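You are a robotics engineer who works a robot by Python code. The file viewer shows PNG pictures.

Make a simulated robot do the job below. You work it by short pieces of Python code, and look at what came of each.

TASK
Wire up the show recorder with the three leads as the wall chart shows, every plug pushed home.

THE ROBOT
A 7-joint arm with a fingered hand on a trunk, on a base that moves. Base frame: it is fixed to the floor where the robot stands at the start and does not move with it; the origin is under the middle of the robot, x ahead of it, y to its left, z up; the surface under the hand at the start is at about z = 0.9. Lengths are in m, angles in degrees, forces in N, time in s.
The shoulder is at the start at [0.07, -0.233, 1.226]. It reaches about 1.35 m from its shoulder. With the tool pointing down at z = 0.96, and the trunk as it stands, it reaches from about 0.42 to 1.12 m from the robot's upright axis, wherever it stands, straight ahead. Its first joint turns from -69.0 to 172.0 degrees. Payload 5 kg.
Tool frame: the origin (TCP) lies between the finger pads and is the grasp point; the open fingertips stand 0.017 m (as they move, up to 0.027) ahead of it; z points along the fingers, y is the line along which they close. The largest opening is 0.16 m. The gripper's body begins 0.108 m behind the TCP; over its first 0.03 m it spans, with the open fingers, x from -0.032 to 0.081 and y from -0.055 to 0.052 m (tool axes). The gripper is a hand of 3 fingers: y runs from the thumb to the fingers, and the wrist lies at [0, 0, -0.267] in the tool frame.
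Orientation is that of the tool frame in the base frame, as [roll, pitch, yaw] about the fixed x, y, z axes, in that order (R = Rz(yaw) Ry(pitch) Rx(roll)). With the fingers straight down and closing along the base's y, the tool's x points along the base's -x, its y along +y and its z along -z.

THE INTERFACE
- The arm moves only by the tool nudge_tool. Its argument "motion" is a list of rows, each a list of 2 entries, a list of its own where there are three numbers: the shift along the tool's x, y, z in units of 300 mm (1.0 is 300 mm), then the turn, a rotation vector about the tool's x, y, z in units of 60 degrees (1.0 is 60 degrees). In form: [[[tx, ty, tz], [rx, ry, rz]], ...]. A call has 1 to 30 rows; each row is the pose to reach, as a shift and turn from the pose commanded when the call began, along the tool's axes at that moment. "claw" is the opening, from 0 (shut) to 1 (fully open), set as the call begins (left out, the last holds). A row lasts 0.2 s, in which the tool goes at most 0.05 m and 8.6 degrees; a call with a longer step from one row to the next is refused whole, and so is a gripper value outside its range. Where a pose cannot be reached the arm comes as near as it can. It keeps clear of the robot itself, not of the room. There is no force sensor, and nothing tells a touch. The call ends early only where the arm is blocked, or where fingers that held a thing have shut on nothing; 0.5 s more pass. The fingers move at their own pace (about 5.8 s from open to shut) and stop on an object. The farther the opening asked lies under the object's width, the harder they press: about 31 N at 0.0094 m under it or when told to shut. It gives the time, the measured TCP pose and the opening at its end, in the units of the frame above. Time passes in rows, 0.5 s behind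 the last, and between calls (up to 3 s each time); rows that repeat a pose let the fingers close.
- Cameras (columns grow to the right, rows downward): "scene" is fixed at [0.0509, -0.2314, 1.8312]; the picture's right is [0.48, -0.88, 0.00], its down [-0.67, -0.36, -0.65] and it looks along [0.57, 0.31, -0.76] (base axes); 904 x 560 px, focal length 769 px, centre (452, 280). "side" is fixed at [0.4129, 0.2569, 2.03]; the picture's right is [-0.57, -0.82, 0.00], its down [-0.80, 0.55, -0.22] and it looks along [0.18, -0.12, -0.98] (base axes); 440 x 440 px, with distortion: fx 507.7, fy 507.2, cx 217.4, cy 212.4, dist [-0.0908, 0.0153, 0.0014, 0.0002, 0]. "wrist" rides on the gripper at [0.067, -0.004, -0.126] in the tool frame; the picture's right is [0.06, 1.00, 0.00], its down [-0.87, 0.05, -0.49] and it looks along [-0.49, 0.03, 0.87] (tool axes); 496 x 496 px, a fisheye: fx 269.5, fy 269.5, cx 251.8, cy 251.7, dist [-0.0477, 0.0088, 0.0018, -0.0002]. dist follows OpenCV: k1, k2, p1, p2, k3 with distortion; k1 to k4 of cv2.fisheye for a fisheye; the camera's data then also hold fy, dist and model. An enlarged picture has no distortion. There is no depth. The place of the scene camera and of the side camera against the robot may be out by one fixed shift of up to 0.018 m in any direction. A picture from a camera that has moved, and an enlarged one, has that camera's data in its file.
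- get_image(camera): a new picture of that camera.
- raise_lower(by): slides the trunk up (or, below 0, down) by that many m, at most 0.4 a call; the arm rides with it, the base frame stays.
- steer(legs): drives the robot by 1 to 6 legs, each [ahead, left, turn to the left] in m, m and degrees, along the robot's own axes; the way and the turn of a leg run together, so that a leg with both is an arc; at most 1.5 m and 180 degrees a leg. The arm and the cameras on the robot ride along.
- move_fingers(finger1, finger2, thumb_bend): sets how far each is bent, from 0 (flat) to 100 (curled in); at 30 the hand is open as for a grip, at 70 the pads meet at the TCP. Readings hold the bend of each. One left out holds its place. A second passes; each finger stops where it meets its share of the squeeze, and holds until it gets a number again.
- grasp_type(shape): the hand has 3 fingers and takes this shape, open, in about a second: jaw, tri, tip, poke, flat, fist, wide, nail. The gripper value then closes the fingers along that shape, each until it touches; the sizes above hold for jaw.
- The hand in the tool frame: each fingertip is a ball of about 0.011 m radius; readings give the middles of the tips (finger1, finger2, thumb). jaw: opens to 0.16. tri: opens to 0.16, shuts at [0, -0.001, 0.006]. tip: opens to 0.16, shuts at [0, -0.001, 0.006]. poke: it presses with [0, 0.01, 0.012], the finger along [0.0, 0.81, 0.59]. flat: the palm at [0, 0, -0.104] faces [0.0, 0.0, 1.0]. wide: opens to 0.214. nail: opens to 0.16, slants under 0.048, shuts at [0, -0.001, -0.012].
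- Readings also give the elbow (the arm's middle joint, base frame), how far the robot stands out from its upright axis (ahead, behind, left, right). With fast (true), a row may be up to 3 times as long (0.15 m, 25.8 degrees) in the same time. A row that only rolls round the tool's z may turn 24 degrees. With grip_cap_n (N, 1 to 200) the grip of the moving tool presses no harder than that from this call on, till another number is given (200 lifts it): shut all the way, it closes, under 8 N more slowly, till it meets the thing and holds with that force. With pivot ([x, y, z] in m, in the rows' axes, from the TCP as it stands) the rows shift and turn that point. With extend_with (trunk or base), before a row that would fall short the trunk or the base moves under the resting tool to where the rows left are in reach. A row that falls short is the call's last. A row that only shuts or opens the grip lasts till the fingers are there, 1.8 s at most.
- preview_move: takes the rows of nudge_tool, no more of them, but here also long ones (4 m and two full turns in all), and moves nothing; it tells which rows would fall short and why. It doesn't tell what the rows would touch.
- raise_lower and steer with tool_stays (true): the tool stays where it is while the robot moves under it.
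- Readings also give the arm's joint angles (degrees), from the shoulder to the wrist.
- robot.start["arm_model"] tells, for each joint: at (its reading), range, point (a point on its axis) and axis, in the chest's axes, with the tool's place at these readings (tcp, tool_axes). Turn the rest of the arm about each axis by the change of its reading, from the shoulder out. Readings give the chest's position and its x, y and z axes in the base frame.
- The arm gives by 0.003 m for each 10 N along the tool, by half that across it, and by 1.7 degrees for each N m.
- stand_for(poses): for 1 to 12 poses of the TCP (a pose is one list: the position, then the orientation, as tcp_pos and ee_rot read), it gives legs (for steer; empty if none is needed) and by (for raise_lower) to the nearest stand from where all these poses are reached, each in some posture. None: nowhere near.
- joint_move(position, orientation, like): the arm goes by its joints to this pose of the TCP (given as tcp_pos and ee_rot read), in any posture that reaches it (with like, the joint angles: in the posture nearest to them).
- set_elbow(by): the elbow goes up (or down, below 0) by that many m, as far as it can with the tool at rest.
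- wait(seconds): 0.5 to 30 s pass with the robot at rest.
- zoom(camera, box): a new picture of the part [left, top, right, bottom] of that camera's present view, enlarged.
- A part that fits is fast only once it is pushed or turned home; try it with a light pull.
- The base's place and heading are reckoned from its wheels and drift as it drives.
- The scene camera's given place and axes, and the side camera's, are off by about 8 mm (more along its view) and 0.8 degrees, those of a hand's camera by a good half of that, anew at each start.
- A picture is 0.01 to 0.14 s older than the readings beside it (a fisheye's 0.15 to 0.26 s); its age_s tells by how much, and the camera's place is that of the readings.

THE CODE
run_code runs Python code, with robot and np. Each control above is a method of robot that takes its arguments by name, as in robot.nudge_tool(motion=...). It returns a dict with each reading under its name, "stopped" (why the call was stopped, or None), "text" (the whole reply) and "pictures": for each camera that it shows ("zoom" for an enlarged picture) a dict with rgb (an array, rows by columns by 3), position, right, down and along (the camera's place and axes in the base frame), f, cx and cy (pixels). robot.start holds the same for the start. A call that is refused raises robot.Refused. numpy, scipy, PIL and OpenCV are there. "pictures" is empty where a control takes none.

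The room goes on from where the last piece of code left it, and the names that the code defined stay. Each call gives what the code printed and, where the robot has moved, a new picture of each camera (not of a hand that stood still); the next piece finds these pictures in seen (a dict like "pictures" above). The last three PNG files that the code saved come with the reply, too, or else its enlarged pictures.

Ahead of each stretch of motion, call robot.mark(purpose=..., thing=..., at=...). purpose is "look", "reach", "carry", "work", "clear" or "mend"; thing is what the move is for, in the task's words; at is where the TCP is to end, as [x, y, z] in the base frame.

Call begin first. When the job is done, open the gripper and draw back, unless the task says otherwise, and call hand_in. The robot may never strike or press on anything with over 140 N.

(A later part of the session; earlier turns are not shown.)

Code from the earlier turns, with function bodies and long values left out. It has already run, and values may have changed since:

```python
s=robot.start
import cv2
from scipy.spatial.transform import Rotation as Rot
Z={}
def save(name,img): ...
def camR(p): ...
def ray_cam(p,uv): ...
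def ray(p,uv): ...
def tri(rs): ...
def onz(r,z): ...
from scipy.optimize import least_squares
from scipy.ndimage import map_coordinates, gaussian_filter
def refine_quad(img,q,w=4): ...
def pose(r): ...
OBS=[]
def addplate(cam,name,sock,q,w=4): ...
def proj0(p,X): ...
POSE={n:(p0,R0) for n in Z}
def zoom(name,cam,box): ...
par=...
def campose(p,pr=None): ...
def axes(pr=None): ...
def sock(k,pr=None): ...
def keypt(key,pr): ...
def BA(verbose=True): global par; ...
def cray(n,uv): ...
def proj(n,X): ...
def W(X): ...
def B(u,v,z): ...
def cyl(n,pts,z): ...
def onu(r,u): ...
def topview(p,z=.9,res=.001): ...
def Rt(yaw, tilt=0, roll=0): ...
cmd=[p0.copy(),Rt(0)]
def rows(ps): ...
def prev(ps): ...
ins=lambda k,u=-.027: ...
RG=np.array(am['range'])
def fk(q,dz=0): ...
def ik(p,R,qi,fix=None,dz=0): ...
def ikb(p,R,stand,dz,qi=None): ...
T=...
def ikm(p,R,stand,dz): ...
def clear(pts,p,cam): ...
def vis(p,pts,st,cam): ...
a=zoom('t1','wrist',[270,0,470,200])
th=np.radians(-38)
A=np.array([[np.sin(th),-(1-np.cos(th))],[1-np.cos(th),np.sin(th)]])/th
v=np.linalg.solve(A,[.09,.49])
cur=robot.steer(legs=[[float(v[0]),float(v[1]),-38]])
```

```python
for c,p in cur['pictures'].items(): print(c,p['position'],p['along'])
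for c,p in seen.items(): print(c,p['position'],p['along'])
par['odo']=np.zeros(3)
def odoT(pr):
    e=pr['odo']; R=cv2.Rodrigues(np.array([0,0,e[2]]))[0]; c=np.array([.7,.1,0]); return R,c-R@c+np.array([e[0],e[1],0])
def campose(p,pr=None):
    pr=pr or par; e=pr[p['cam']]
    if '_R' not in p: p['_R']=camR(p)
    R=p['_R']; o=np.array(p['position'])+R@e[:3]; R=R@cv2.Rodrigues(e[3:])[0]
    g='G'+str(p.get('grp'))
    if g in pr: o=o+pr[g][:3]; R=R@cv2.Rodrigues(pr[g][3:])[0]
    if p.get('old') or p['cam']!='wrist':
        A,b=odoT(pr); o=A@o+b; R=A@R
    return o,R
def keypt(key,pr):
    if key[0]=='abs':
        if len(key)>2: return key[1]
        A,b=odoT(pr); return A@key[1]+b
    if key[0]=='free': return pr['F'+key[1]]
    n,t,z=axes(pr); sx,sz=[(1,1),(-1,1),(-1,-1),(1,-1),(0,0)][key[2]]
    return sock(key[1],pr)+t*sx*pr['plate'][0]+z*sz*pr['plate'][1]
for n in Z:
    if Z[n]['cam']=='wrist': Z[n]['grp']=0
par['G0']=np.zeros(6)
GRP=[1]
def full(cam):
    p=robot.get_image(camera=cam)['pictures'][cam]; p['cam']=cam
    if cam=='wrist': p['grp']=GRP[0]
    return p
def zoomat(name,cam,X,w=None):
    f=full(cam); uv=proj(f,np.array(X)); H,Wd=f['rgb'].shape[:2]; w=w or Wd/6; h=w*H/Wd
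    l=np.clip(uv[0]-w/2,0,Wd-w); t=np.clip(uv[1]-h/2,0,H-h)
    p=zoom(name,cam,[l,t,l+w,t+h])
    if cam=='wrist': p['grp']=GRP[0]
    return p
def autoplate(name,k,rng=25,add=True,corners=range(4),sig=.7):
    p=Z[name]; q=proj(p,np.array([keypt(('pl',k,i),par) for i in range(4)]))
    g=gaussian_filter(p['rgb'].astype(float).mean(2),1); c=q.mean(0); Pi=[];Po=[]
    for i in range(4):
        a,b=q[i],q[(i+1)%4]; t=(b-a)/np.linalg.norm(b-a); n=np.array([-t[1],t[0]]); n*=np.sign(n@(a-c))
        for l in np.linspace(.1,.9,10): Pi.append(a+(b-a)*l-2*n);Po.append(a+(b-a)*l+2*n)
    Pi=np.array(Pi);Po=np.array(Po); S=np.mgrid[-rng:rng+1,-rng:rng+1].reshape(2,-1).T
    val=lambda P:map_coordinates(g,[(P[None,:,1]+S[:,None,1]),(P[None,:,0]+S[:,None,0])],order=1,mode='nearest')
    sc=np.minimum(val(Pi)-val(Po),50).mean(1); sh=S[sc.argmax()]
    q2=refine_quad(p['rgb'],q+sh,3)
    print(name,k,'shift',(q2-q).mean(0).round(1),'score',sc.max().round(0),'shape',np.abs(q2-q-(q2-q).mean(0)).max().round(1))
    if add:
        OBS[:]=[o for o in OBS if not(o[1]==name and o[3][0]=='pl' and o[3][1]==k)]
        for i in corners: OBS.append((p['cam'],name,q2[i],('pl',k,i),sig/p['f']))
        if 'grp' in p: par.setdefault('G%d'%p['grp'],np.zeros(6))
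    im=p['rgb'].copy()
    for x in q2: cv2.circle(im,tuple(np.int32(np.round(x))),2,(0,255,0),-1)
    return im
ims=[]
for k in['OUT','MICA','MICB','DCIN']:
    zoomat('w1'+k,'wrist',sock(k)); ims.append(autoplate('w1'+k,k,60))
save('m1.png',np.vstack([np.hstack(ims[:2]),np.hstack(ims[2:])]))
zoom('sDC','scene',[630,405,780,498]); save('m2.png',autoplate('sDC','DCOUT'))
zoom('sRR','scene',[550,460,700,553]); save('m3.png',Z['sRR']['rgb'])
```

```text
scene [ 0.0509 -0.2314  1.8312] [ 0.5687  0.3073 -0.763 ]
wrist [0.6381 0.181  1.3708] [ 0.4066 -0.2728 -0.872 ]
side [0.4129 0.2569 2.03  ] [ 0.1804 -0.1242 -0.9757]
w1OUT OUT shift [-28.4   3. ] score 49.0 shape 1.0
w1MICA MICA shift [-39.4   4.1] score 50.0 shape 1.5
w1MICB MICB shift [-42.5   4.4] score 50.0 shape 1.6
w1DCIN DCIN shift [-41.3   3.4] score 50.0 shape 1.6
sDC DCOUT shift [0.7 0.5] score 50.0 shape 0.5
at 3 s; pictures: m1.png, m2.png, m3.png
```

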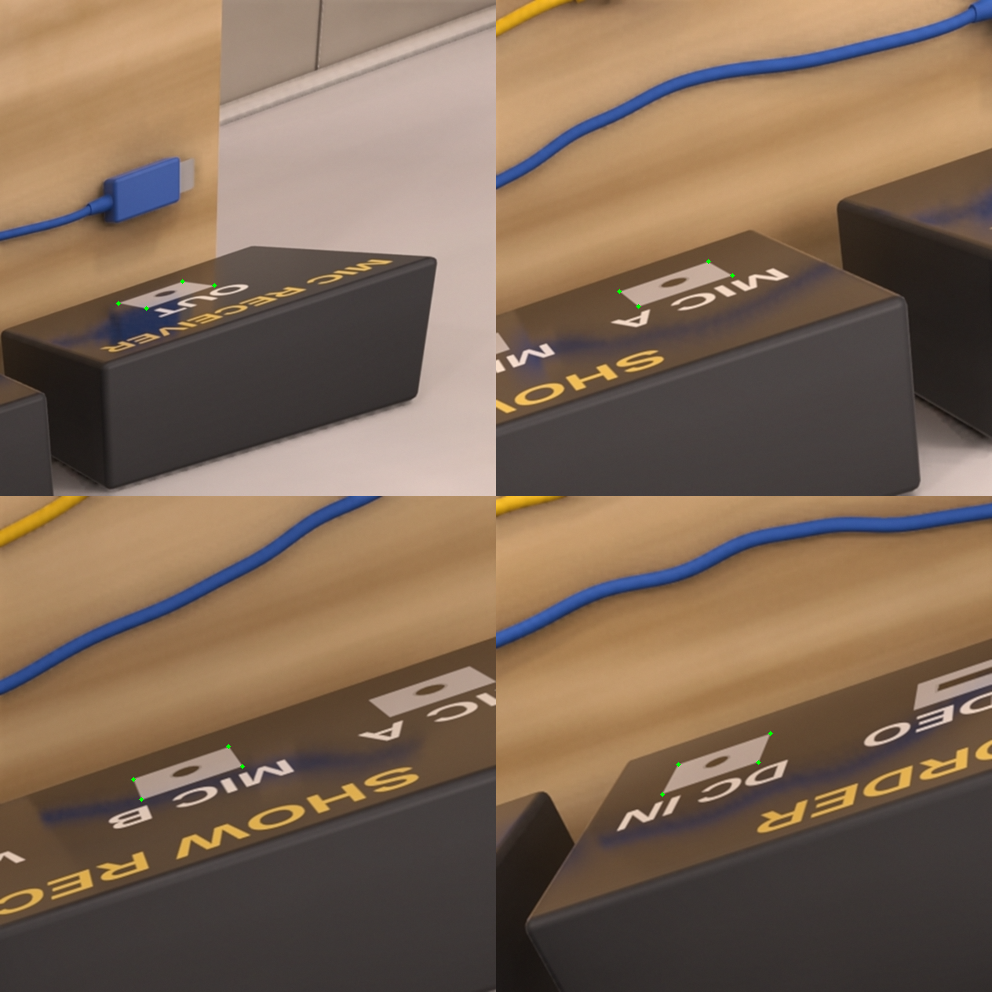

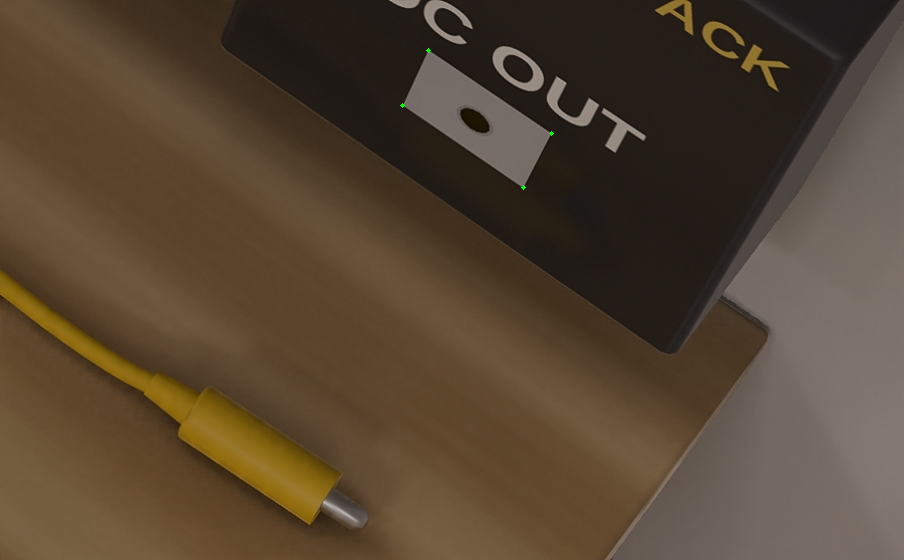

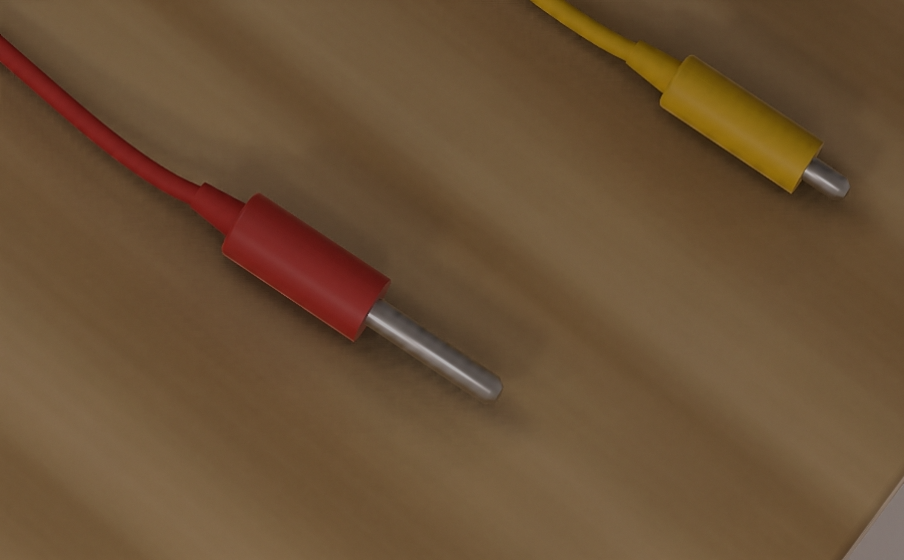

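```python
BA()
from scipy.spatial import ConvexHull
def ring(x,r,n=48):
    a=np.linspace(0,2*np.pi,n,endpoint=False); return np.c_[np.full(n,x),r*np.cos(a),r*np.sin(a)]
_sp=np.array([[np.cos(a)*np.cos(b),np.sin(a)*np.cos(b),np.sin(b)] for a in np.linspace(0,np.pi/2,4) for b in np.linspace(0,np.pi/2,4)])
def rbox(x0,x1,hy,hz,r):
    o=[]
    for sg in np.array(np.meshgrid([-1,1],[-1,1],[-1,1])).reshape(3,-1).T:
        o.append(np.array([(x0+x1)/2,0,0])+sg*(np.array([(x1-x0)/2-r,hy-r,hz-r])+r*_sp))
    return np.vstack(o)
DIM={'red':np.array([.0072,.032,.0032,.030]),'yellow':np.array([.0065,.032,.0028,.0095]),'blue':np.array([.0105,.032,.007,.009,.006,.0023])}
def parts(col,d):
    if col=='blue': return [rbox(-d[1],0,d[0],d[4],.0015),rbox(0,d[3],d[2],d[5],.0007),np.vstack([ring(-d[1],.004),ring(-d[1]-.011,.003)])]
    return [np.vstack([ring(0,d[0]-.0003),ring(-.0003,d[0]),ring(-d[1]+.001,d[0]),ring(-d[1],d[0]-.001)]),np.vstack([ring(0,d[2]),ring(d[3]-.0016,d[2]),ring(d[3],d[2]-.0012)]),np.vstack([ring(-d[1],.0045),ring(-d[1]-.011,.003)])]
def plugR(x): return Rot.from_euler('ZYX',[x[3],-x[4],x[5]]).as_matrix()   # x: front centre, yaw, pitch(up+), roll
def hull(uv):
    h=ConvexHull(uv); return uv[h.vertices],h.equations
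def sd(eq,P): return (P@eq[:,:2].T+eq[:,2]).max(1)
def feat(rgb,col,part):
    f=rgb.astype(float)+4; f=np.stack([gaussian_filter(f[...,i],.7) for i in range(3)],-1); r,g,b=f[...,0],f[...,1],f[...,2]
    if part==1: return f
    return {'red':r-1.6*g+.4*b,'yellow':g-1.3*b,'blue':b-r}[col][...,None]
def fingermask(name,grow=.0008):
    p=Z[name]; out=[]
    if 'tips' not in p: return out
    P,R=POSE[name]; sph=rbox(-1,1,1,1,1)
    for t in p['tips']:
        c=np.array(t); pts=np.vstack([c+sph*(.011+grow),c+[0,0,-.025]+sph*(.0125+grow)])
        out.append(hull(proj(p,P+pts@R.T))[1])
    return out
def edges(name,col,x,d,w,use=(0,1)):
    p=Z[name]; R=plugR(x); H=[hull(proj(p,x[:3]+q@R.T)) for q in parts(col,d)]; E=[]; FM=fingermask(name)
    for k in use:
        F=feat(p['rgb'],col,k); V=H[k][0]; seg=np.roll(V,-1,0)-V; L=np.linalg.norm(seg,axis=1); cs=np.r_[0,np.cumsum(L)]; pts=[]
        for l in np.arange(0,cs[-1],max(4,cs[-1]/90)):
            i=np.searchsorted(cs,l,'right')-1; t=seg[i]/L[i]; q=V[i]+t*(l-cs[i]); n=np.array([t[1],-t[0]])
            if any(sd(H[j][1],q[None])[0]<3 for j in range(3) if j!=k) or any(sd(e,q[None])[0]<0 for e in FM): continue
            if not(w<q[0]<F.shape[1]-w and w<q[1]<F.shape[0]-w): continue
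            ss=np.arange(-w,w+.01,.25); xy=q+ss[:,None]*n
            v=np.stack([map_coordinates(F[...,c],[xy[:,1],xy[:,0]],order=1) for c in range(F.shape[2])],-1)
            dv=gaussian_filter(np.gradient(v,axis=0),(2,0))*4; g=-dv[:,0] if k==0 else np.linalg.norm(dv-.7*dv.mean(1,keepdims=True),axis=1)
            j=g.argmax()
            if g[j]>2 and 0<j<len(ss)-1: pts.append(xy[j])
        E.append((k,np.array(pts).reshape(-1,2)))
    return E
def fitplug(names,col,x,free=(0,1,2,3,4),dfree=(),ws=(10,5,3),use=(0,1),prior=None,quiet=False):
    x=np.array(x,float); d=DIM[col].copy(); free=list(free); dfree=list(dfree)
    for w in ws:
        E={n:edges(n,col,x,d,w,use if w<=5 else (0,)) for n in names}; x0=x.copy(); d0=d.copy()
        def res(y):
            x[free]=y[:len(free)]; d[dfree]=y[len(free):]; R=plugR(x); pp=parts(col,d); r=[(x-x0)/np.array([.02]*3+[.3]*3),(d-d0)/.003]
            if prior is not None: r.append((x-prior[0])/prior[1])
            for n in names:
                for k,e in E[n]:
                    if len(e): r.append(sd(hull(proj(n,x[:3]+pp[k]@R.T))[1],e))
            return np.concatenate(r)
        so=least_squares(res,np.r_[x[free],d[dfree]],loss='cauchy',f_scale=max(.7,w/4),x_scale=.001,diff_step=None); res(so.x)
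    if not quiet: print(col,'front',x[:3],'W',W(x[:3]),'ypr',np.degrees(x[3:]).round(1),'dims',d,'med',np.median(np.abs(so.fun[12:])).round(2),'n',len(so.fun))
    ims=[]
    for n in names:
        ims.append(overlay(n,col,x,d,E[n]))
    return x,d,ims
def overlay(n,col,x,d=None,E=(),size=440,pad=25):
    d=DIM[col] if d is None else d; R=plugR(x); Hs=[hull(proj(n,x[:3]+q@R.T))[0] for q in parts(col,d)]
    al=np.vstack(Hs); c=(al.min(0)+al.max(0))/2; h=(al.max(0)-al.min(0)).max()/2+pad; k=size/(2*h)
    im=cv2.warpAffine(Z[n]['rgb'],np.array([[k,0,-k*(c[0]-h)],[0,k,-k*(c[1]-h)]]),(size,size),flags=cv2.INTER_CUBIC)
    for V in Hs[:2]: cv2.polylines(im,[np.int32(np.round((V-c+h)*k*16))],True,(0,255,0),1,cv2.LINE_AA,4)
    for _,e in E:
        for q in e: cv2.circle(im,tuple(np.int32(np.round((q-c+h)*k))),1,(255,255,255),-1)
    return im
def grid(ims,nc=3):
    ims=[cv2.resize(i,(440,440)) if i.shape[:2]!=ims[0].shape[:2] else i for i in ims]
    while len(ims)%nc and len(ims)>nc: ims.append(ims[0]*0)
    return np.vstack([np.hstack(ims[i:i+nc]) for i in range(0,len(ims),nc)])
A_,b_=odoT(par); X0=lambda p,y:np.r_[A_@np.array(p)+b_,np.radians(y)+par['odo'][2],0,0]
PL={}
zoomat('w1rl','wrist',X0([.588,.29,.905],0)[:3])
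PL['rL'],d,i1=fitplug(['d2','s_p','w1rl'],'red',X0([.5895,.2983,.905],79.7),dfree=range(4))
PL['rR'],d,i2=fitplug(['d7','sRR'],'red',X0([.499,-.2189,.905],-99.9),dfree=range(4))
PL['yR'],d,i3=fitplug(['d7','sDC'],'yellow',X0([.5726,-.2897,.904],-102.3),dfree=range(4))
PL['yL'],d,i4=fitplug(['d2','s_p','w2'],'yellow',X0([.7026,.3222,.904],77),dfree=range(4))
PL['bR'],d,i5=fitplug(['d5','s_r'],'blue',X0([.6367,-.1135,.9035],-105),free=range(6),dfree=range(6))
save('m1.png',grid(i1+i2+i3+i5))
```

```text
{'d1': 0.2, 'd2': 0.3, 'd3': 0.5, 'd4': 0.2, 'd5': 0.2, 'd6': 0.5, 'f1': 0.2, 'f2': 0.5, 'f3': 0.2, 'f4': 0.7, 'sDC': 0.6, 's_l': 0.3, 's_m': 0.3, 's_p': 0.4, 's_r': 0.5, 'w1': 0.3, 'w1DCIN': 0.4, 'w1MICA': 0.2, 'w1MICB': 0.4, 'w1OUT': 0.4, 'w2': 0.4, 'w4': 0.5}
scene [-0.0067 -0.0027  0.0039  0.0008  0.0007  0.0115] +- [0.0035 0.0027 0.0039 0.0028 0.0033 0.0033]
side [-0.0108  0.0047  0.0058 -0.0067  0.0026 -0.0124] +- [0.0027 0.0032 0.0036 0.003  0.0027 0.004 ]
wrist [ 0.0095 -0.0043 -0.0006  0.0016 -0.0011 -0.0034] +- [0.0012 0.0012 0.0012 0.003  0.0028 0.0035]
wall [-0.2639  0.6782  0.9832] +- [0.0039 0.0016 0.0016]
plate [0.0142 0.0112] +- [0.0001 0.0001]
v [ 0.5702  0.4477  0.3794  0.303   0.2307  0.113   0.0227 -0.1131] +- [0.003  0.0027 0.0026 0.0026 0.0026 0.0026 0.0027 0.003 ]
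Frec_bl [0.8189 0.4296 0.9505] +- [0.0022 0.002  0.0026]
Frec_br [0.7884 0.3162 0.9497] +- [0.0019 0.0015 0.0025]
Frec_tr [0.79   0.3166 1.0465] +- [0.0017 0.0014 0.0021]
FredL_tip [0.5938 0.3271 0.9061] +- [0.0015 0.0014 0.0024]
FyelL_tip [0.7031 0.3307 0.9046] +- [0.0015 0.0014 0.0025]
odo [ 0.002  -0.0107 -0.0003] +- [0.001  0.001  0.0019]
red front [0.5868 0.2884 0.9042] W [-0.1869  0.4315  0.9042] ypr [73.9 -1.   0. ] dims [0.0005 0.0361 0.0023 0.0291] med 0.77 n 97
red front [ 0.4986 -0.2267  0.9057] W [-0.1377 -0.0888  0.9057] ypr [-100.1    1.5    0. ] dims [0.0074 0.032  0.0025 0.03  ] med 0.26 n 150
yellow front [ 0.5719 -0.2983  0.9038] W [-0.0482 -0.1388  0.9038] ypr [-101.2   -1.1    0. ] dims [0.0063 0.032  0.0028 0.0095] med 0.23 n 82
yellow front [0.6985 0.313  0.9074] W [-0.0855  0.4844  0.9074] ypr [76.   6.7  0. ] dims [0.0008 0.0367 0.0038 0.0096] med 0.5 n 98
blue front [ 0.6386 -0.1186  0.8932] W [-0.0307  0.0521  0.8932] ypr [-106.4    2.3    3.5] dims [0.0082 0.0318 0.0056 0.0091 0.0173 0.0021] med 0.14 n 89
at 3 s; pictures: m1.png
```

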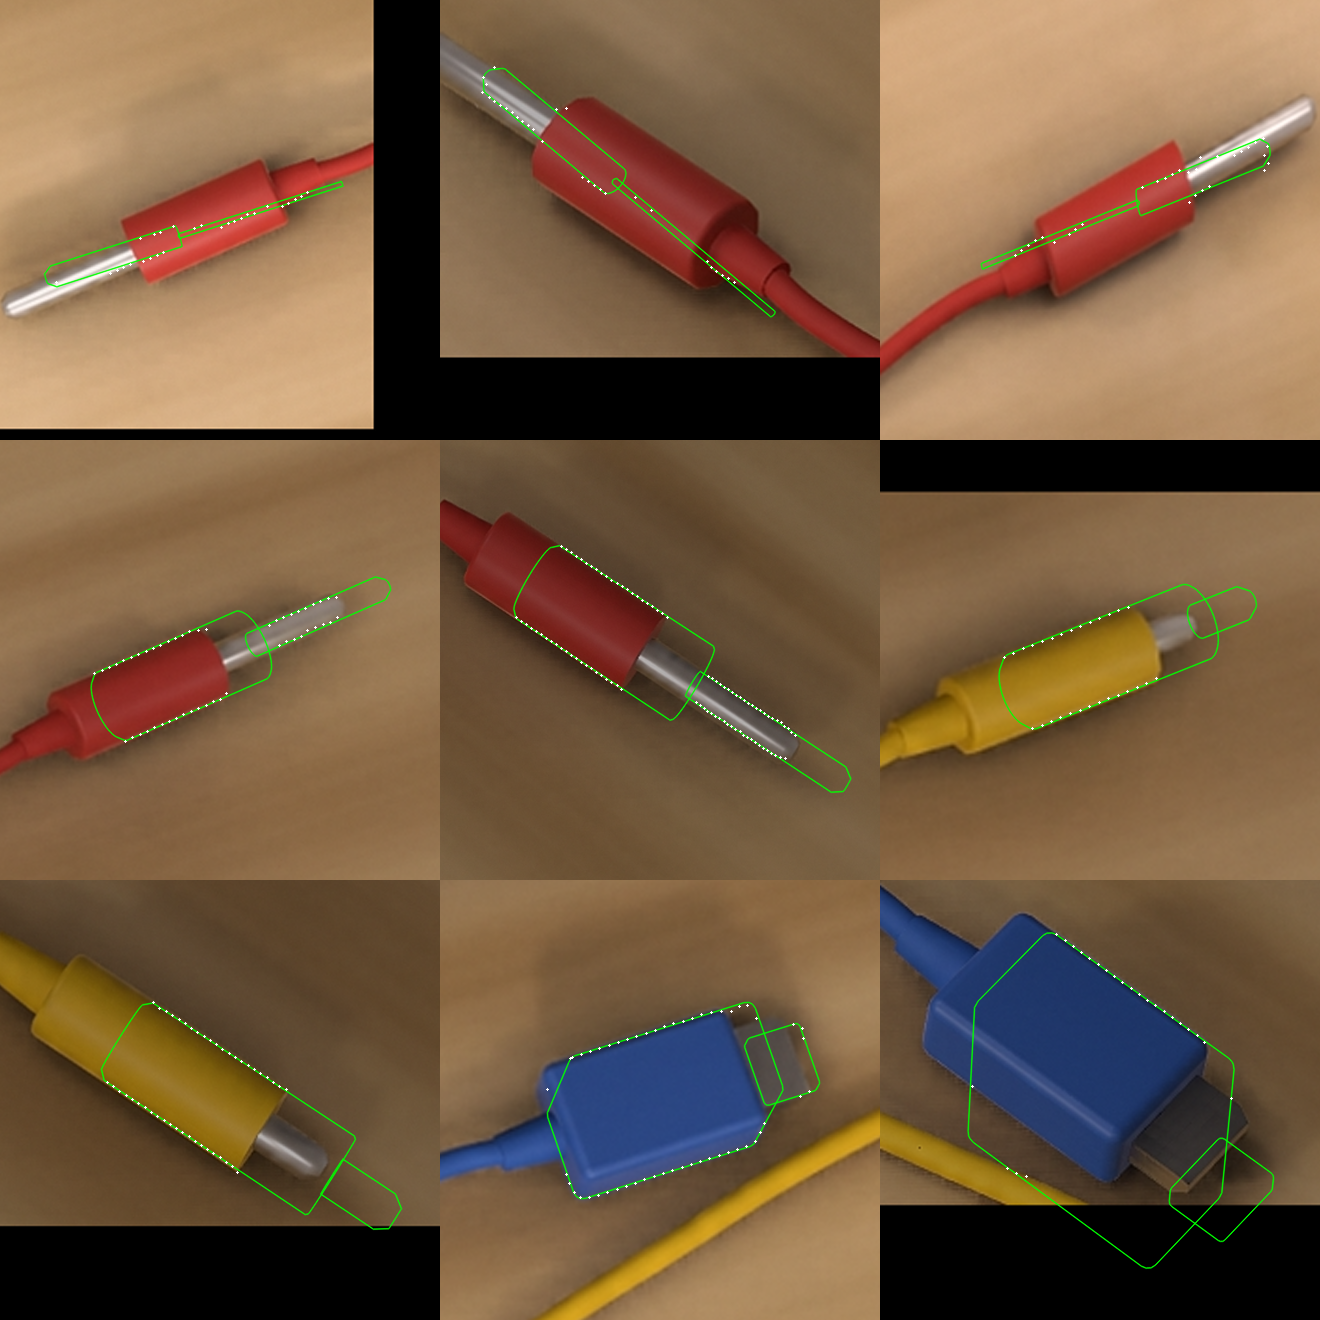

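```python
def BA(verbose=True):
    global par
    keys=list(par); sz=np.cumsum([0]+[len(par[k]) for k in keys])
    un=lambda x:{k:x[sz[i]:sz[i+1]] for i,k in enumerate(keys)}
    D=np.array([ray_cam(Z[o[1]],o[2]) for o in OBS]); SG=np.array([o[4] for o in OBS]); names=list({o[1] for o in OBS})
    ni=np.array([names.index(o[1]) for o in OBS]); ks=[];ki=[]
    for o in OBS:
        k=o[3]; j=None if k[0]=='abs' else next((i for i,q in enumerate(ks) if q[0]!='abs' and q==k),None)
        if j is None: ks.append(k); j=len(ks)-1
        ki.append(j)
    def res(x):
        pr=un(x); cp=[campose(Z[n],pr) for n in names]; O=np.array([c[0] for c in cp])[ni]; RR=np.array([c[1] for c in cp])[ni]
        X=np.array([keypt(k,pr) for k in ks])[ki]
        V=np.einsum('ni,nij->nj',X-O,RR); V/=np.linalg.norm(V,axis=1)[:,None]
        r=[((V-D)/SG[:,None]).ravel()]
        for c,a,b in(('scene',.012,.012),('side',.012,.012),('wrist',.003,.006)): r+=[pr[c][:3]/a,pr[c][3:]/b]
        for k in keys:
            if k[0]=='G': r+=[pr[k][:3]/.0004,pr[k][3:]/.0015]
        return np.concatenate(r)
    sol=least_squares(res,np.concatenate([par[k] for k in keys]),loss='soft_l1',f_scale=2,x_scale=.001,max_nfev=25,ftol=1e-5)
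    par=un(sol.x); sdv=un(np.sqrt(np.diag(np.linalg.pinv(sol.jac.T@sol.jac))))
    rr=np.linalg.norm(sol.fun[:3*len(OBS)].reshape(-1,3),axis=1)
    bad={n:round(float(np.mean([r for r,o in zip(rr,OBS) if o[1]==n])),1) for n in sorted(names)}
    print('bad',{k:v for k,v in bad.items() if v>1.2})
    for k in keys:
        if (verbose and k[0] not in'GF') or k in('wall','wrist','G%d'%GRP[0]):print(k,par[k],'+-',sdv[k])
BA()
A_,b_=odoT(par)
for k,c,ns,x in [('rL','red',['d2','s_p','w1rl'],X0([.5895,.2983,.905],79.7)),('rR','red',['d7','sRR'],X0([.499,-.2189,.905],-99.9)),('yR','yellow',['d7','sDC'],X0([.5726,-.2897,.904],-102.3)),('yL','yellow',['d2','s_p','w2'],X0([.7026,.3222,.904],77)),('bR','blue',['d5','s_r'],X0([.6367,-.1135,.9035],-105)),('bL','blue',['d1','s_l','w1OUT'],X0([.7845,.429,.9035],75))]:
    x,d,i=fitplug(ns,c,x,ws=(14,8),quiet=True)
    PL[k],d,i=fitplug(ns,c,x,dfree=range(len(DIM[c])),ws=(5,3)); globals()['i'+k]=i
save('m1.png',grid(irL+irR+iyR+ibR))
```

```text
bad {}
scene [0.0024 0.0003 0.0015 0.0013 0.0018 0.0125] +- [0.0033 0.0027 0.0039 0.0028 0.0032 0.0032]
side [-0.0031 -0.0018  0.0072 -0.0057  0.0023 -0.0109] +- [0.0025 0.0029 0.0035 0.003  0.0027 0.0038]
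wrist [-0.0007 -0.0031  0.0002  0.0009 -0.0025 -0.0022] +- [0.0011 0.0011 0.0012 0.003  0.0028 0.0035]
wall [-0.2654  0.6761  0.9827] +- [0.0043 0.002  0.0016]
plate [0.0142 0.0112] +- [0.0001 0.0001]
v [ 0.5605  0.4379  0.3695  0.2931  0.2207  0.103   0.0126 -0.1233] +- [0.0032 0.0031 0.003  0.003  0.003  0.0031 0.0032 0.0035]
odo [-0.0048 -0.0103 -0.0002] +- [0.0011 0.0012 0.0025]
G1 [-0.      0.      0.0003 -0.0005  0.0002  0.0001] +- [0.0004 0.0004 0.0004 0.0015 0.0014 0.0015]
red front [0.5851 0.2882 0.905 ] W [-0.1871  0.4316  0.905 ] ypr [79.9  0.9  0. ] dims [0.0073 0.0325 0.0023 0.0297] med 0.41 n 284
red front [ 0.4955 -0.2262  0.905 ] W [-0.1387 -0.0883  0.905 ] ypr [-99.9   0.7   0. ] dims [0.0074 0.0314 0.0025 0.0306] med 0.25 n 229
yellow front [ 0.5689 -0.2979  0.9037] W [-0.049  -0.1383  0.9037] ypr [-101.8    0.1    0. ] dims [0.0063 0.0322 0.0026 0.0093] med 0.24 n 152
yellow front [0.6974 0.312  0.9042] W [-0.085   0.484   0.9042] ypr [78.1  0.2  0. ] dims [0.0063 0.0329 0.0018 0.0096] med 0.12 n 178
blue front [ 0.6328 -0.1232  0.9035] W [-0.0332  0.0471  0.9035] ypr [-105.    -0.1    0. ] dims [0.0104 0.0318 0.0069 0.0089 0.0061 0.0031] med 0.12 n 172
blue front [0.7806 0.4198 0.9031] W [-0.033   0.6098  0.9031] ypr [74.  -1.4  0. ] dims [0.0104 0.032  0.0069 0.0091 0.0061 0.0021] med 0.23 n 226
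at 3 s; pictures: m1.png
```

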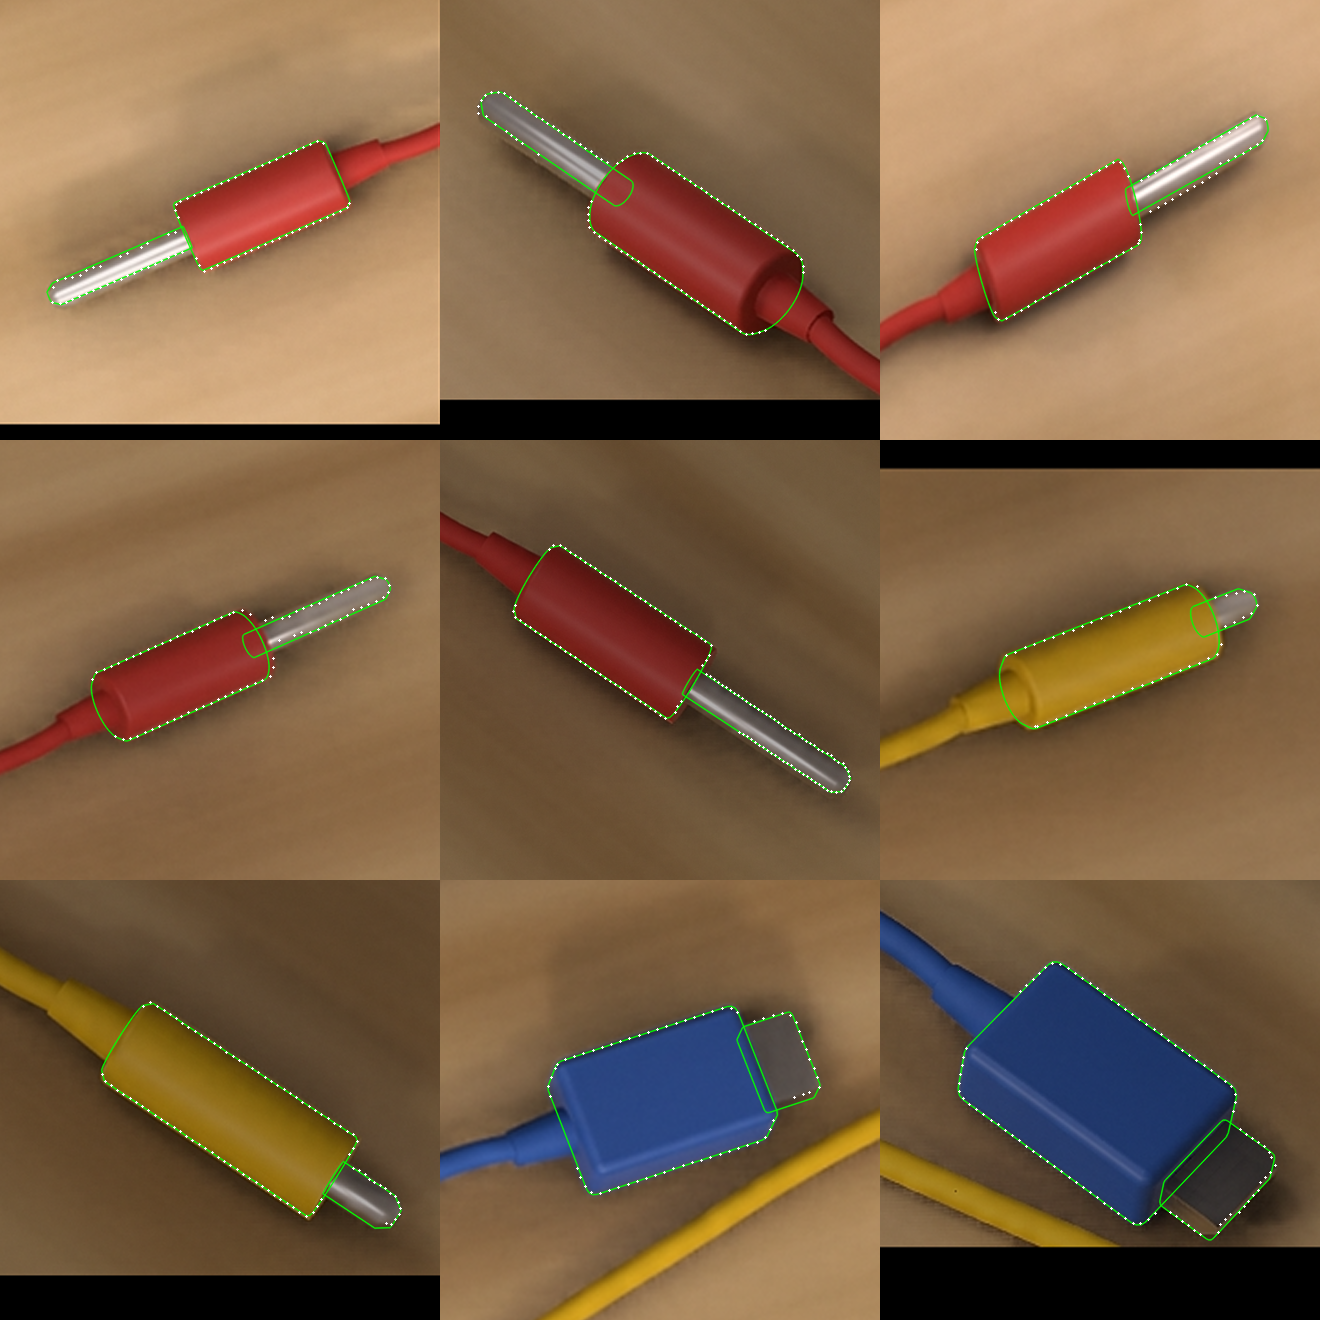

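```python
DIM['red'][:]=[.00738,.032,.0031,.030]; DIM['yellow'][:]=[.0064,.032,.0027,.0095]; DIM['blue'][:]=[.0104,.032,.0069,.009,.006,.0023]
from scipy.interpolate import BSpline
LOG=[]
def ypr(R):
    e=Rot.from_matrix(R@np.diag([-1,1,-1.])).as_euler('ZXY',degrees=True); return np.array([e[0],-e[2],e[1]])
def report():
    p,R=pose(cur); w=cur['pictures'].get('wrist') or full('wrist')
    print('t',cur['time'],'stop',cur['stopped'],'W',W(p),'ytr',ypr(R).round(2),'gap',cur['finger_gap'],'err',(W(p)-W(cmd[0]))*1000,(ypr(R)-ypr(cmd[1])).round(2))
    print('  tips',cur['fingertips'],'bend',cur['bend'],'\n  q',cur['joint angles'],'elbow',W(cur['elbow']).round(2),'cam in tool',R.T@(w['position']-p),Rot.from_matrix(R.T@camR(w)).as_euler('xyz',degrees=True).round(2))
def path(ctrl,step=.035,ang=7.5,ease=True,nmin=2):
    # B-spline through the control poses (start = cmd); returns list of poses
    C=np.array([np.r_[cmd[0],ypr(cmd[1])]]+[np.r_[p,ypr(R)] for p,R in ctrl]); k=min(2,len(C)-1)
    t=np.r_[[0]*k,np.linspace(0,1,len(C)-k+1),[1]*k]; S=BSpline(t,C,k)(np.linspace(0,1,600))
    Rs=Rot.from_matrix(np.array([Rt(*x[3:]) for x in S]))
    dl=np.maximum(np.linalg.norm(np.diff(S[:,:3],axis=0),axis=1)/step,np.degrees((Rs[:-1].inv()*Rs[1:]).magnitude())/ang)+1e-9; L=np.r_[0,np.cumsum(dl)]
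    for N in range(nmin,80):
        i=np.arange(N)+.5; v=np.minimum(1,np.minimum(i/2.,(N-i)/3.)) if ease else np.ones(N)
        if v.sum()>=L[-1]: break
    l=np.cumsum(v)/v.sum()*L[-1]; X=np.stack([np.interp(l,L,S[:,j]) for j in range(6)],1)
    return [(x[:3],Rt(*x[3:])) for x in X]
def go(ps,**kw):
    global cur
    assert len(ps)<=30,len(ps)
    cur=robot.nudge_tool(motion=rows(ps),**kw); cmd[:]=[ps[-1][0].copy(),ps[-1][1].copy()]; GRP[0]+=1; LOG.append(cur); report()
def sync(): cmd[:]=list(pose(cur))
def grasp_pose(x,al=9,lam=.0265,y0=.0012):
    yaw=np.degrees(x[3]); d=np.array([np.cos(x[3]),np.sin(x[3]),0]); R=Rt(yaw+al)
    return x[:3]-d*lam-R[:,1]*y0,R
sync(); report()
gp,gR=grasp_pose(PL['rL']); hp=np.r_[gp[:2],.955]
ps=path([(np.r_[gp[:2],1.06],Rt(65)),(hp,gR)],ang=8.3); print(len(ps),prev(ps))
robot.mark(purpose='reach',thing='red lead, left plug',at=[float(gp[0]),float(gp[1]),.918])
go(ps,claw=.024/.16)
```

```text
t 3.1 stop None W [-0.0459  0.3212  1.2429] ytr [-37.7  -0.1   0.3] gap 0.1599 err [0. 0. 0.] [0. 0. 0.]
  tips [[0.015, 0.09, 0.0058], [-0.0145, 0.0903, 0.0065], [-0.0003, -0.0925, 0.0047]] bend [30.0, 30.0, 30.0] 
  q [132.1, 9.4, -102.6, 92.3, -83.7, 41.0, 80.5] elbow [-0.37  0.03  1.59] cam in tool [ 0.0654 -0.0037 -0.1278] [-29.39  -0.18  86.37]
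18 every row is in reach
fingertips at the last pose, as now bent (base frame): [[0.492, 0.251, 0.951], [0.492, 0.281, 0.951], [0.674, 0.263, 0.952]]
t 7.9 stop None W [-0.1831  0.4065  0.9576] ytr [89.  -0.1  0.1] gap 0.0248 err [0.4731 0.9736 2.6   ] [ 0.11 -0.1   0.1 ]
  tips [[0.0144, 0.0228, 0.006], [-0.0155, 0.0228, 0.0065], [-0.0006, -0.0248, 0.0052]] bend [64.0, 64.0, 64.0] 
  q [129.5, 2.3, -118.5, 122.2, -47.9, 20.6, -9.1] elbow [-0.33  0.08  1.57] cam in tool [ 0.065  -0.0043 -0.1268] [-29.39   0.02  86.45]
at 8 s; pictures: scene, wrist, side
```

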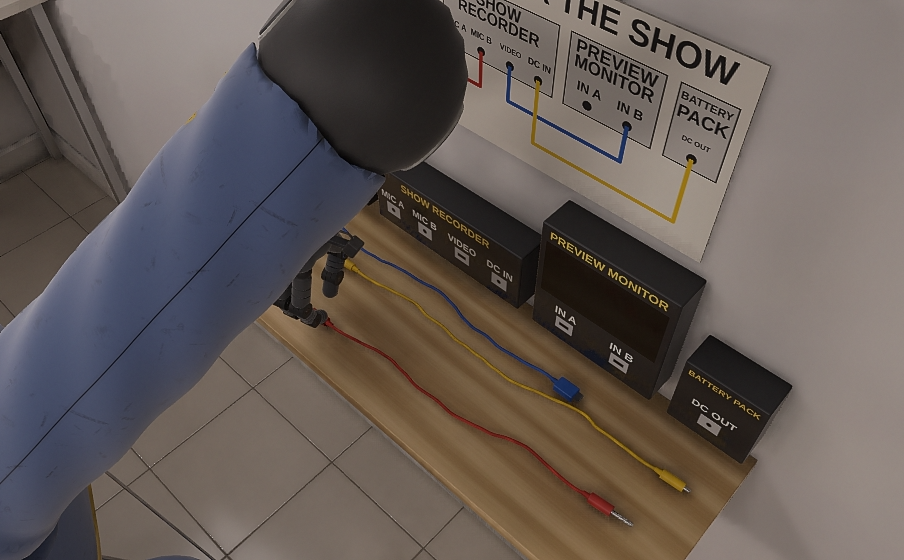

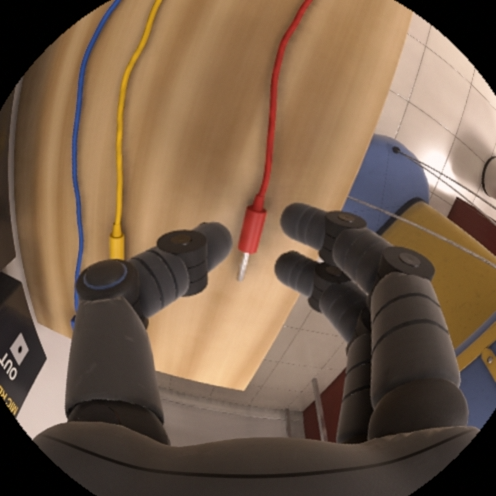

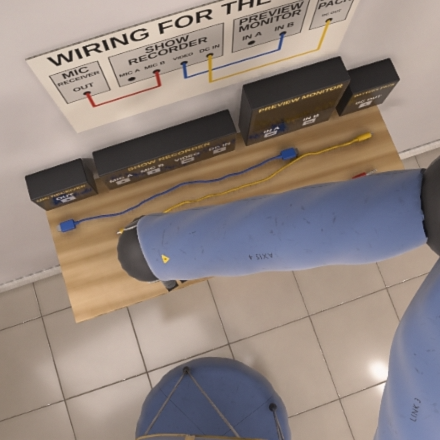

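```python
def mid(x,s=-.005): return x[:3]+plugR(x)[:,0]*s
def addplug(names,col,k,ws=(14,7,3)):
    # per picture: fit the plug sliding in the table plane only, add its centre as a tie point
    ims=[]
    for n in names:
        x,d,i=fitplug([n],col,PL[k],free=(0,1,3),ws=ws,use=(0,),quiet=True); ims+=i
        c=mid(x,-.016); print(n,k,'d mm',((W(c)-W(mid(PL[k],-.016)))*1000).round(1),'yaw',np.degrees(x[3]).round(1))
        OBS[:]=[o for o in OBS if not(o[1]==n and o[3][0]=='free' and o[3][1]==k)]
        OBS.append((Z[n]['cam'],n,proj(n,c),('free',k),(.8 if Z[n]['cam']=='wrist' else .5)/Z[n]['f'])); par.setdefault('F'+k,c)
        if 'grp' in Z[n]: par.setdefault('G%d'%Z[n]['grp'],np.zeros(6))
    return ims
def upd(k): PL[k][:3]=par['F'+k]+plugR(PL[k])[:,0]*.016
for k in PL: PL[k][4:]=0
addplug(['d2','s_p','w1rl','w4'],'red','rL'); addplug(['d2','s_p','w2'],'yellow','yL'); addplug(['d7','sDC'],'yellow','yR');addplug(['d5','s_r'],'blue','bR');addplug(['d1','s_l','w1OUT'],'blue','bL')
zoomat('w2rl','wrist',mid(PL['rL']),110); i1=addplug(['w2rl'],'red','rL',(25,12,4))
zoomat('w2OUT','wrist',sock('OUT')); i2=autoplate('w2OUT','OUT',25,sig=1.5)
zoom('w2f','wrist',[150,160,350,360]); Z['w2f']['grp']=GRP[0]
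BA(False)
for k in['rL','yL','yR','bR','bL']: upd(k); print(k,W(PL[k][:3]))
save('m1.png',grid(i1+[i2,Z['w2f']['rgb']]))
f=full('wrist'); p,R=pose(cur)
def intool(uv,x):
    o,d=cray(f,uv); o=R.T@(o-p); d=R.T@d; return o+d*(x-o[0])/d[0]
print('fPIP',intool((411,263),.030),intool((435,272),.030),'fDIP',intool((347,218),.028),intool((366,224),.028))
print('tPIP',intool((104,279),.017),intool((76,287),.016),'tDIP',intool((180,241),.014))
```

```text
d2 rL d mm [-0.2 -0.3  0. ] yaw 80.1
s_p rL d mm [-0.1 -0.1  0. ] yaw 80.1
w1rl rL d mm [ 0.1 -0.3  0. ] yaw 80.2
w4 rL d mm [-0.1 -0.4  0. ] yaw 80.4
d2 yL d mm [-0.  -0.2  0. ] yaw 78.1
s_p yL d mm [-0.  -0.2  0. ] yaw 78.1
w2 yL d mm [ 0.1 -0.2  0. ] yaw 78.1
d7 yR d mm [ 0.  -0.3  0. ] yaw -101.9
sDC yR d mm [-0.  0.  0.] yaw -101.8
d5 bR d mm [-0.  -0.1  0. ] yaw -105.2
s_r bR d mm [ 0.  -0.1  0. ] yaw -105.2
d1 bL d mm [0.1 0.1 0. ] yaw 74.8
s_l bL d mm [0.3 0.4 0. ] yaw 74.6
w1OUT bL d mm [0.  0.3 0. ] yaw 74.7
w2rl rL d mm [-0.5  4.6  0. ] yaw 80.2
w2OUT OUT shift [-3.9 12.2] score 50.0 shape 1.1
bad {}
wrist [ 0.0003 -0.0037 -0.0004  0.0022 -0.0034  0.0006] +- [0.0006 0.0008 0.0009 0.0025 0.0025 0.0033]
wall [-0.269   0.6735  0.9846] +- [0.0039 0.0015 0.0012]
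G2 [-0.     -0.0002 -0.0002  0.0007  0.0003  0.0001] +- [0.0004 0.0004 0.0004 0.0015 0.0015 0.0013]
rL [-0.1866  0.435   0.9077]
yL [-0.0848  0.4874  0.9065]
yR [-0.049  -0.132   0.9065]
bR [-0.0331  0.0523  0.9058]
bL [-0.0331  0.6128  0.9059]
fPIP [ 0.03    0.0521 -0.058 ] [ 0.03    0.0602 -0.0634] fDIP [ 0.028   0.0414 -0.0163] [ 0.028   0.0492 -0.0215]
tPIP [ 0.017  -0.0529 -0.0579] [ 0.016  -0.0631 -0.0631] tDIP [ 0.014  -0.0332 -0.0211]
at 8 s; pictures: m1.png
```

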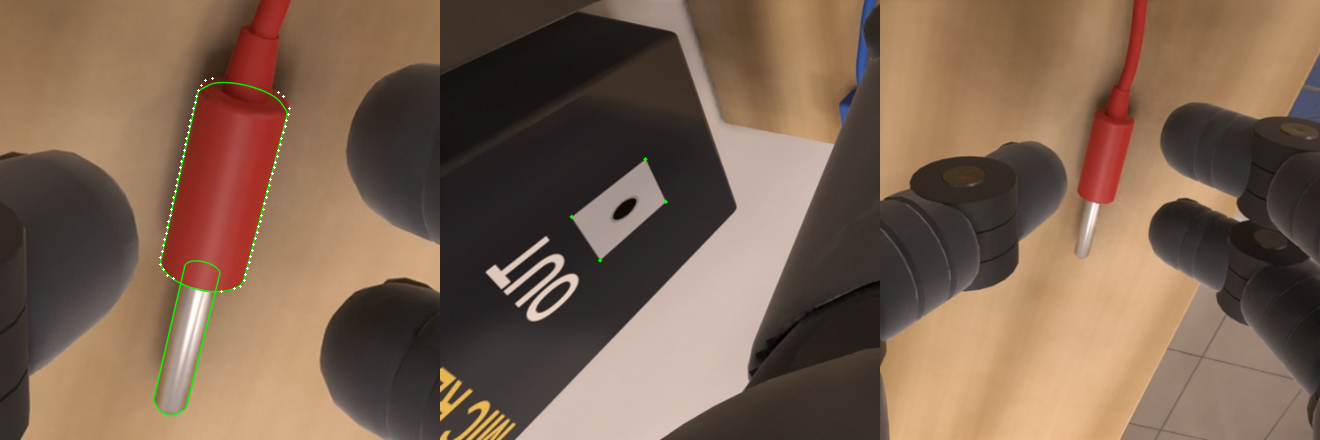

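```python
x,d,i1=fitplug(['d2','s_p','w1rl','w2rl'],'red',PL['rL'],free=(0,1,2,3),dfree=(0,1),ws=(6,3),use=(0,)); PL['rL']=x; DIM['red'][:2]=d[:2]
def balls(name):
    p=Z[name]; P,R=POSE[name]; im=p['rgb'].copy(); sph=np.random.randn(3000,3); sph/=np.linalg.norm(sph,axis=1)[:,None]
    for t,r in zip(cur['fingertips'],(.011,.011,.012)):
        V=hull(proj(p,P+(np.array(t)+sph*r)@R.T))[0]; cv2.polylines(im,[np.int32(V*16)],True,(0,255,255),1,cv2.LINE_AA,4)
    return im
i2=balls('w2f')
sync(); gp,gR=grasp_pose(PL['rL']); gp[2]=PL['rL'][2]-.0075+.0176
print(gp)
go(path([(gp,gR)],step=.02))
zoomat('w3rl','wrist',mid(PL['rL']),150)
x,d,i3=fitplug(['w3rl'],'red',PL['rL'],free=(0,1,2,3),ws=(8,4,3),use=(0,))
p,R=pose(cur); print('front in tool',R.T@(x[:3]-p))
save('m1.png',grid(i1+[i2,balls('w3rl')]+i3,2))
```

```text
red front [0.585  0.2899 0.9076] W [-0.1866  0.4349  0.9076] ypr [79.9  0.   0. ] dims [0.0074 0.0325 0.0031 0.03  ] med 0.23 n 251
[0.5815 0.2638 0.9177]
t 9.4 stop None W [-0.1812  0.4094  0.9186] ytr [89.  -0.1 -0.2] gap 0.0248 err [1.7688 0.6037 0.8606] [ 0.08 -0.1  -0.2 ]
  tips [[0.0144, 0.0228, 0.006], [-0.0155, 0.0228, 0.0065], [-0.0006, -0.0248, 0.0052]] bend [64.0, 64.0, 64.0] 
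  q [126.4, 0.8, -120.4, 122.0, -47.2, 16.7, -9.0] elbow [-0.3   0.09  1.55] cam in tool [ 0.0651 -0.0036 -0.1277] [-29.47   0.11  86.4 ]
red front [0.5848 0.2898 0.9075] W [-0.1867  0.4348  0.9075] ypr [80.  0.  0.] dims [0.0074 0.0325 0.0031 0.03  ] med 0.24 n 83
front in tool [-0.026  -0.0009  0.0111]
at 9 s; pictures: scene, wrist, side, m1.png
```

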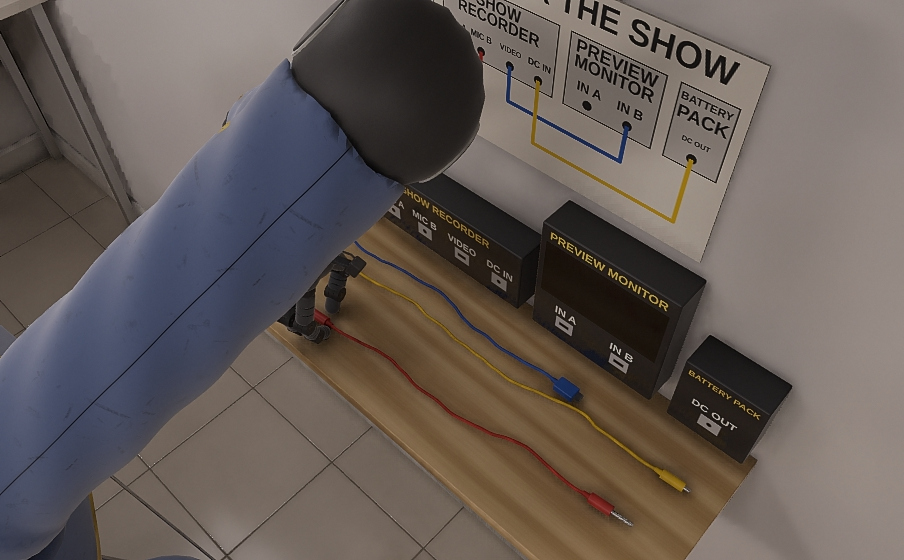

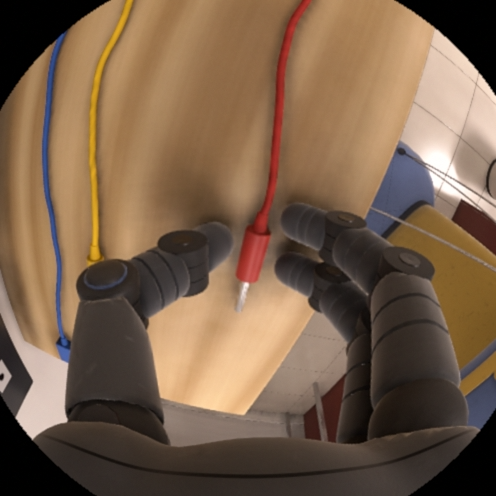

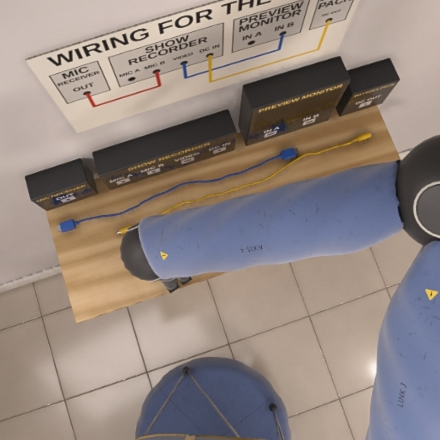

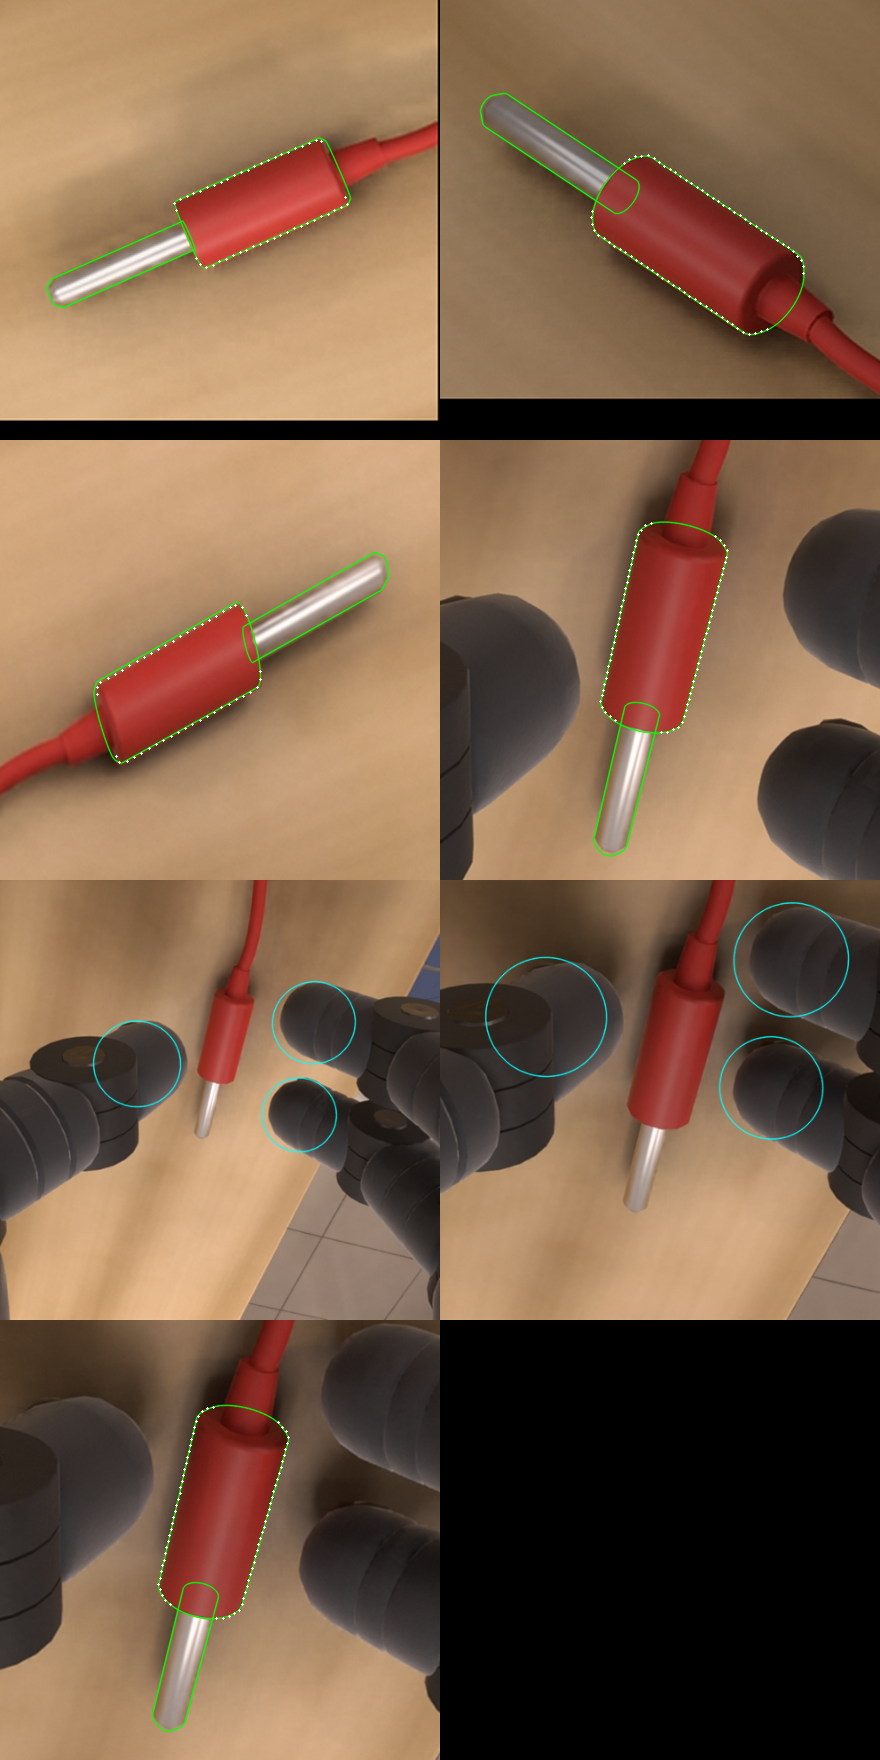

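```python
CT=[]
def addCT(r,w):
    p,R=pose(r); CT.append((R.T@(np.array(w['position'])-p),R.T@camR(w)))
addCT(s,s['pictures']['wrist'])
for r in LOG: addCT(r,r['pictures']['wrist'])
def tool(w=None):
    w=w or cur['pictures'].get('wrist') or full('wrist')
    t=np.mean([c[0] for c in CT],0); Rc=Rot.from_matrix(np.array([c[1] for c in CT])).mean().as_matrix()
    R=camR(w)@Rc.T; return np.array(w['position'])-R@t,R
def sync(): cmd[:]=list(tool())
def report():
    p,R=tool()
    print('t',cur['time'],'stop',cur['stopped'],'W',W(p),'ytr',ypr(R).round(2),'gap',cur['finger_gap'],'err',((W(p)-W(cmd[0]))*1000).round(1),(ypr(R)-ypr(cmd[1])).round(2),'read-cam',((W(pose(cur)[0])-W(p))*1000).round(1))
    print('  tips',cur['fingertips'],'bend',cur['bend'],'\n  q',cur['joint angles'],'elbow',W(cur['elbow']).round(2),'trunk',cur['trunk travel left (down, up)'])
addplug(['w3rl'],'red','rL',(5,3))
sync(); go([(cmd[0]-[0,0,.0012],cmd[1])]*5,claw=0)
zoomat('w4rl','wrist',mid(PL['rL']),130); save('m1.png',Z['w4rl']['rgb']); print(cur['text'])
```

```text
Traceback (most recent call last):
  File "code22", line 6, in <module>
    for r in LOG: addCT(r,r['pictures']['wrist'])
                          ~~~~~~~~~~~~~^^^^^^^^^
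KeyError: 'wrist'
at 9 s; pictures: none, as the robot has not moved
```

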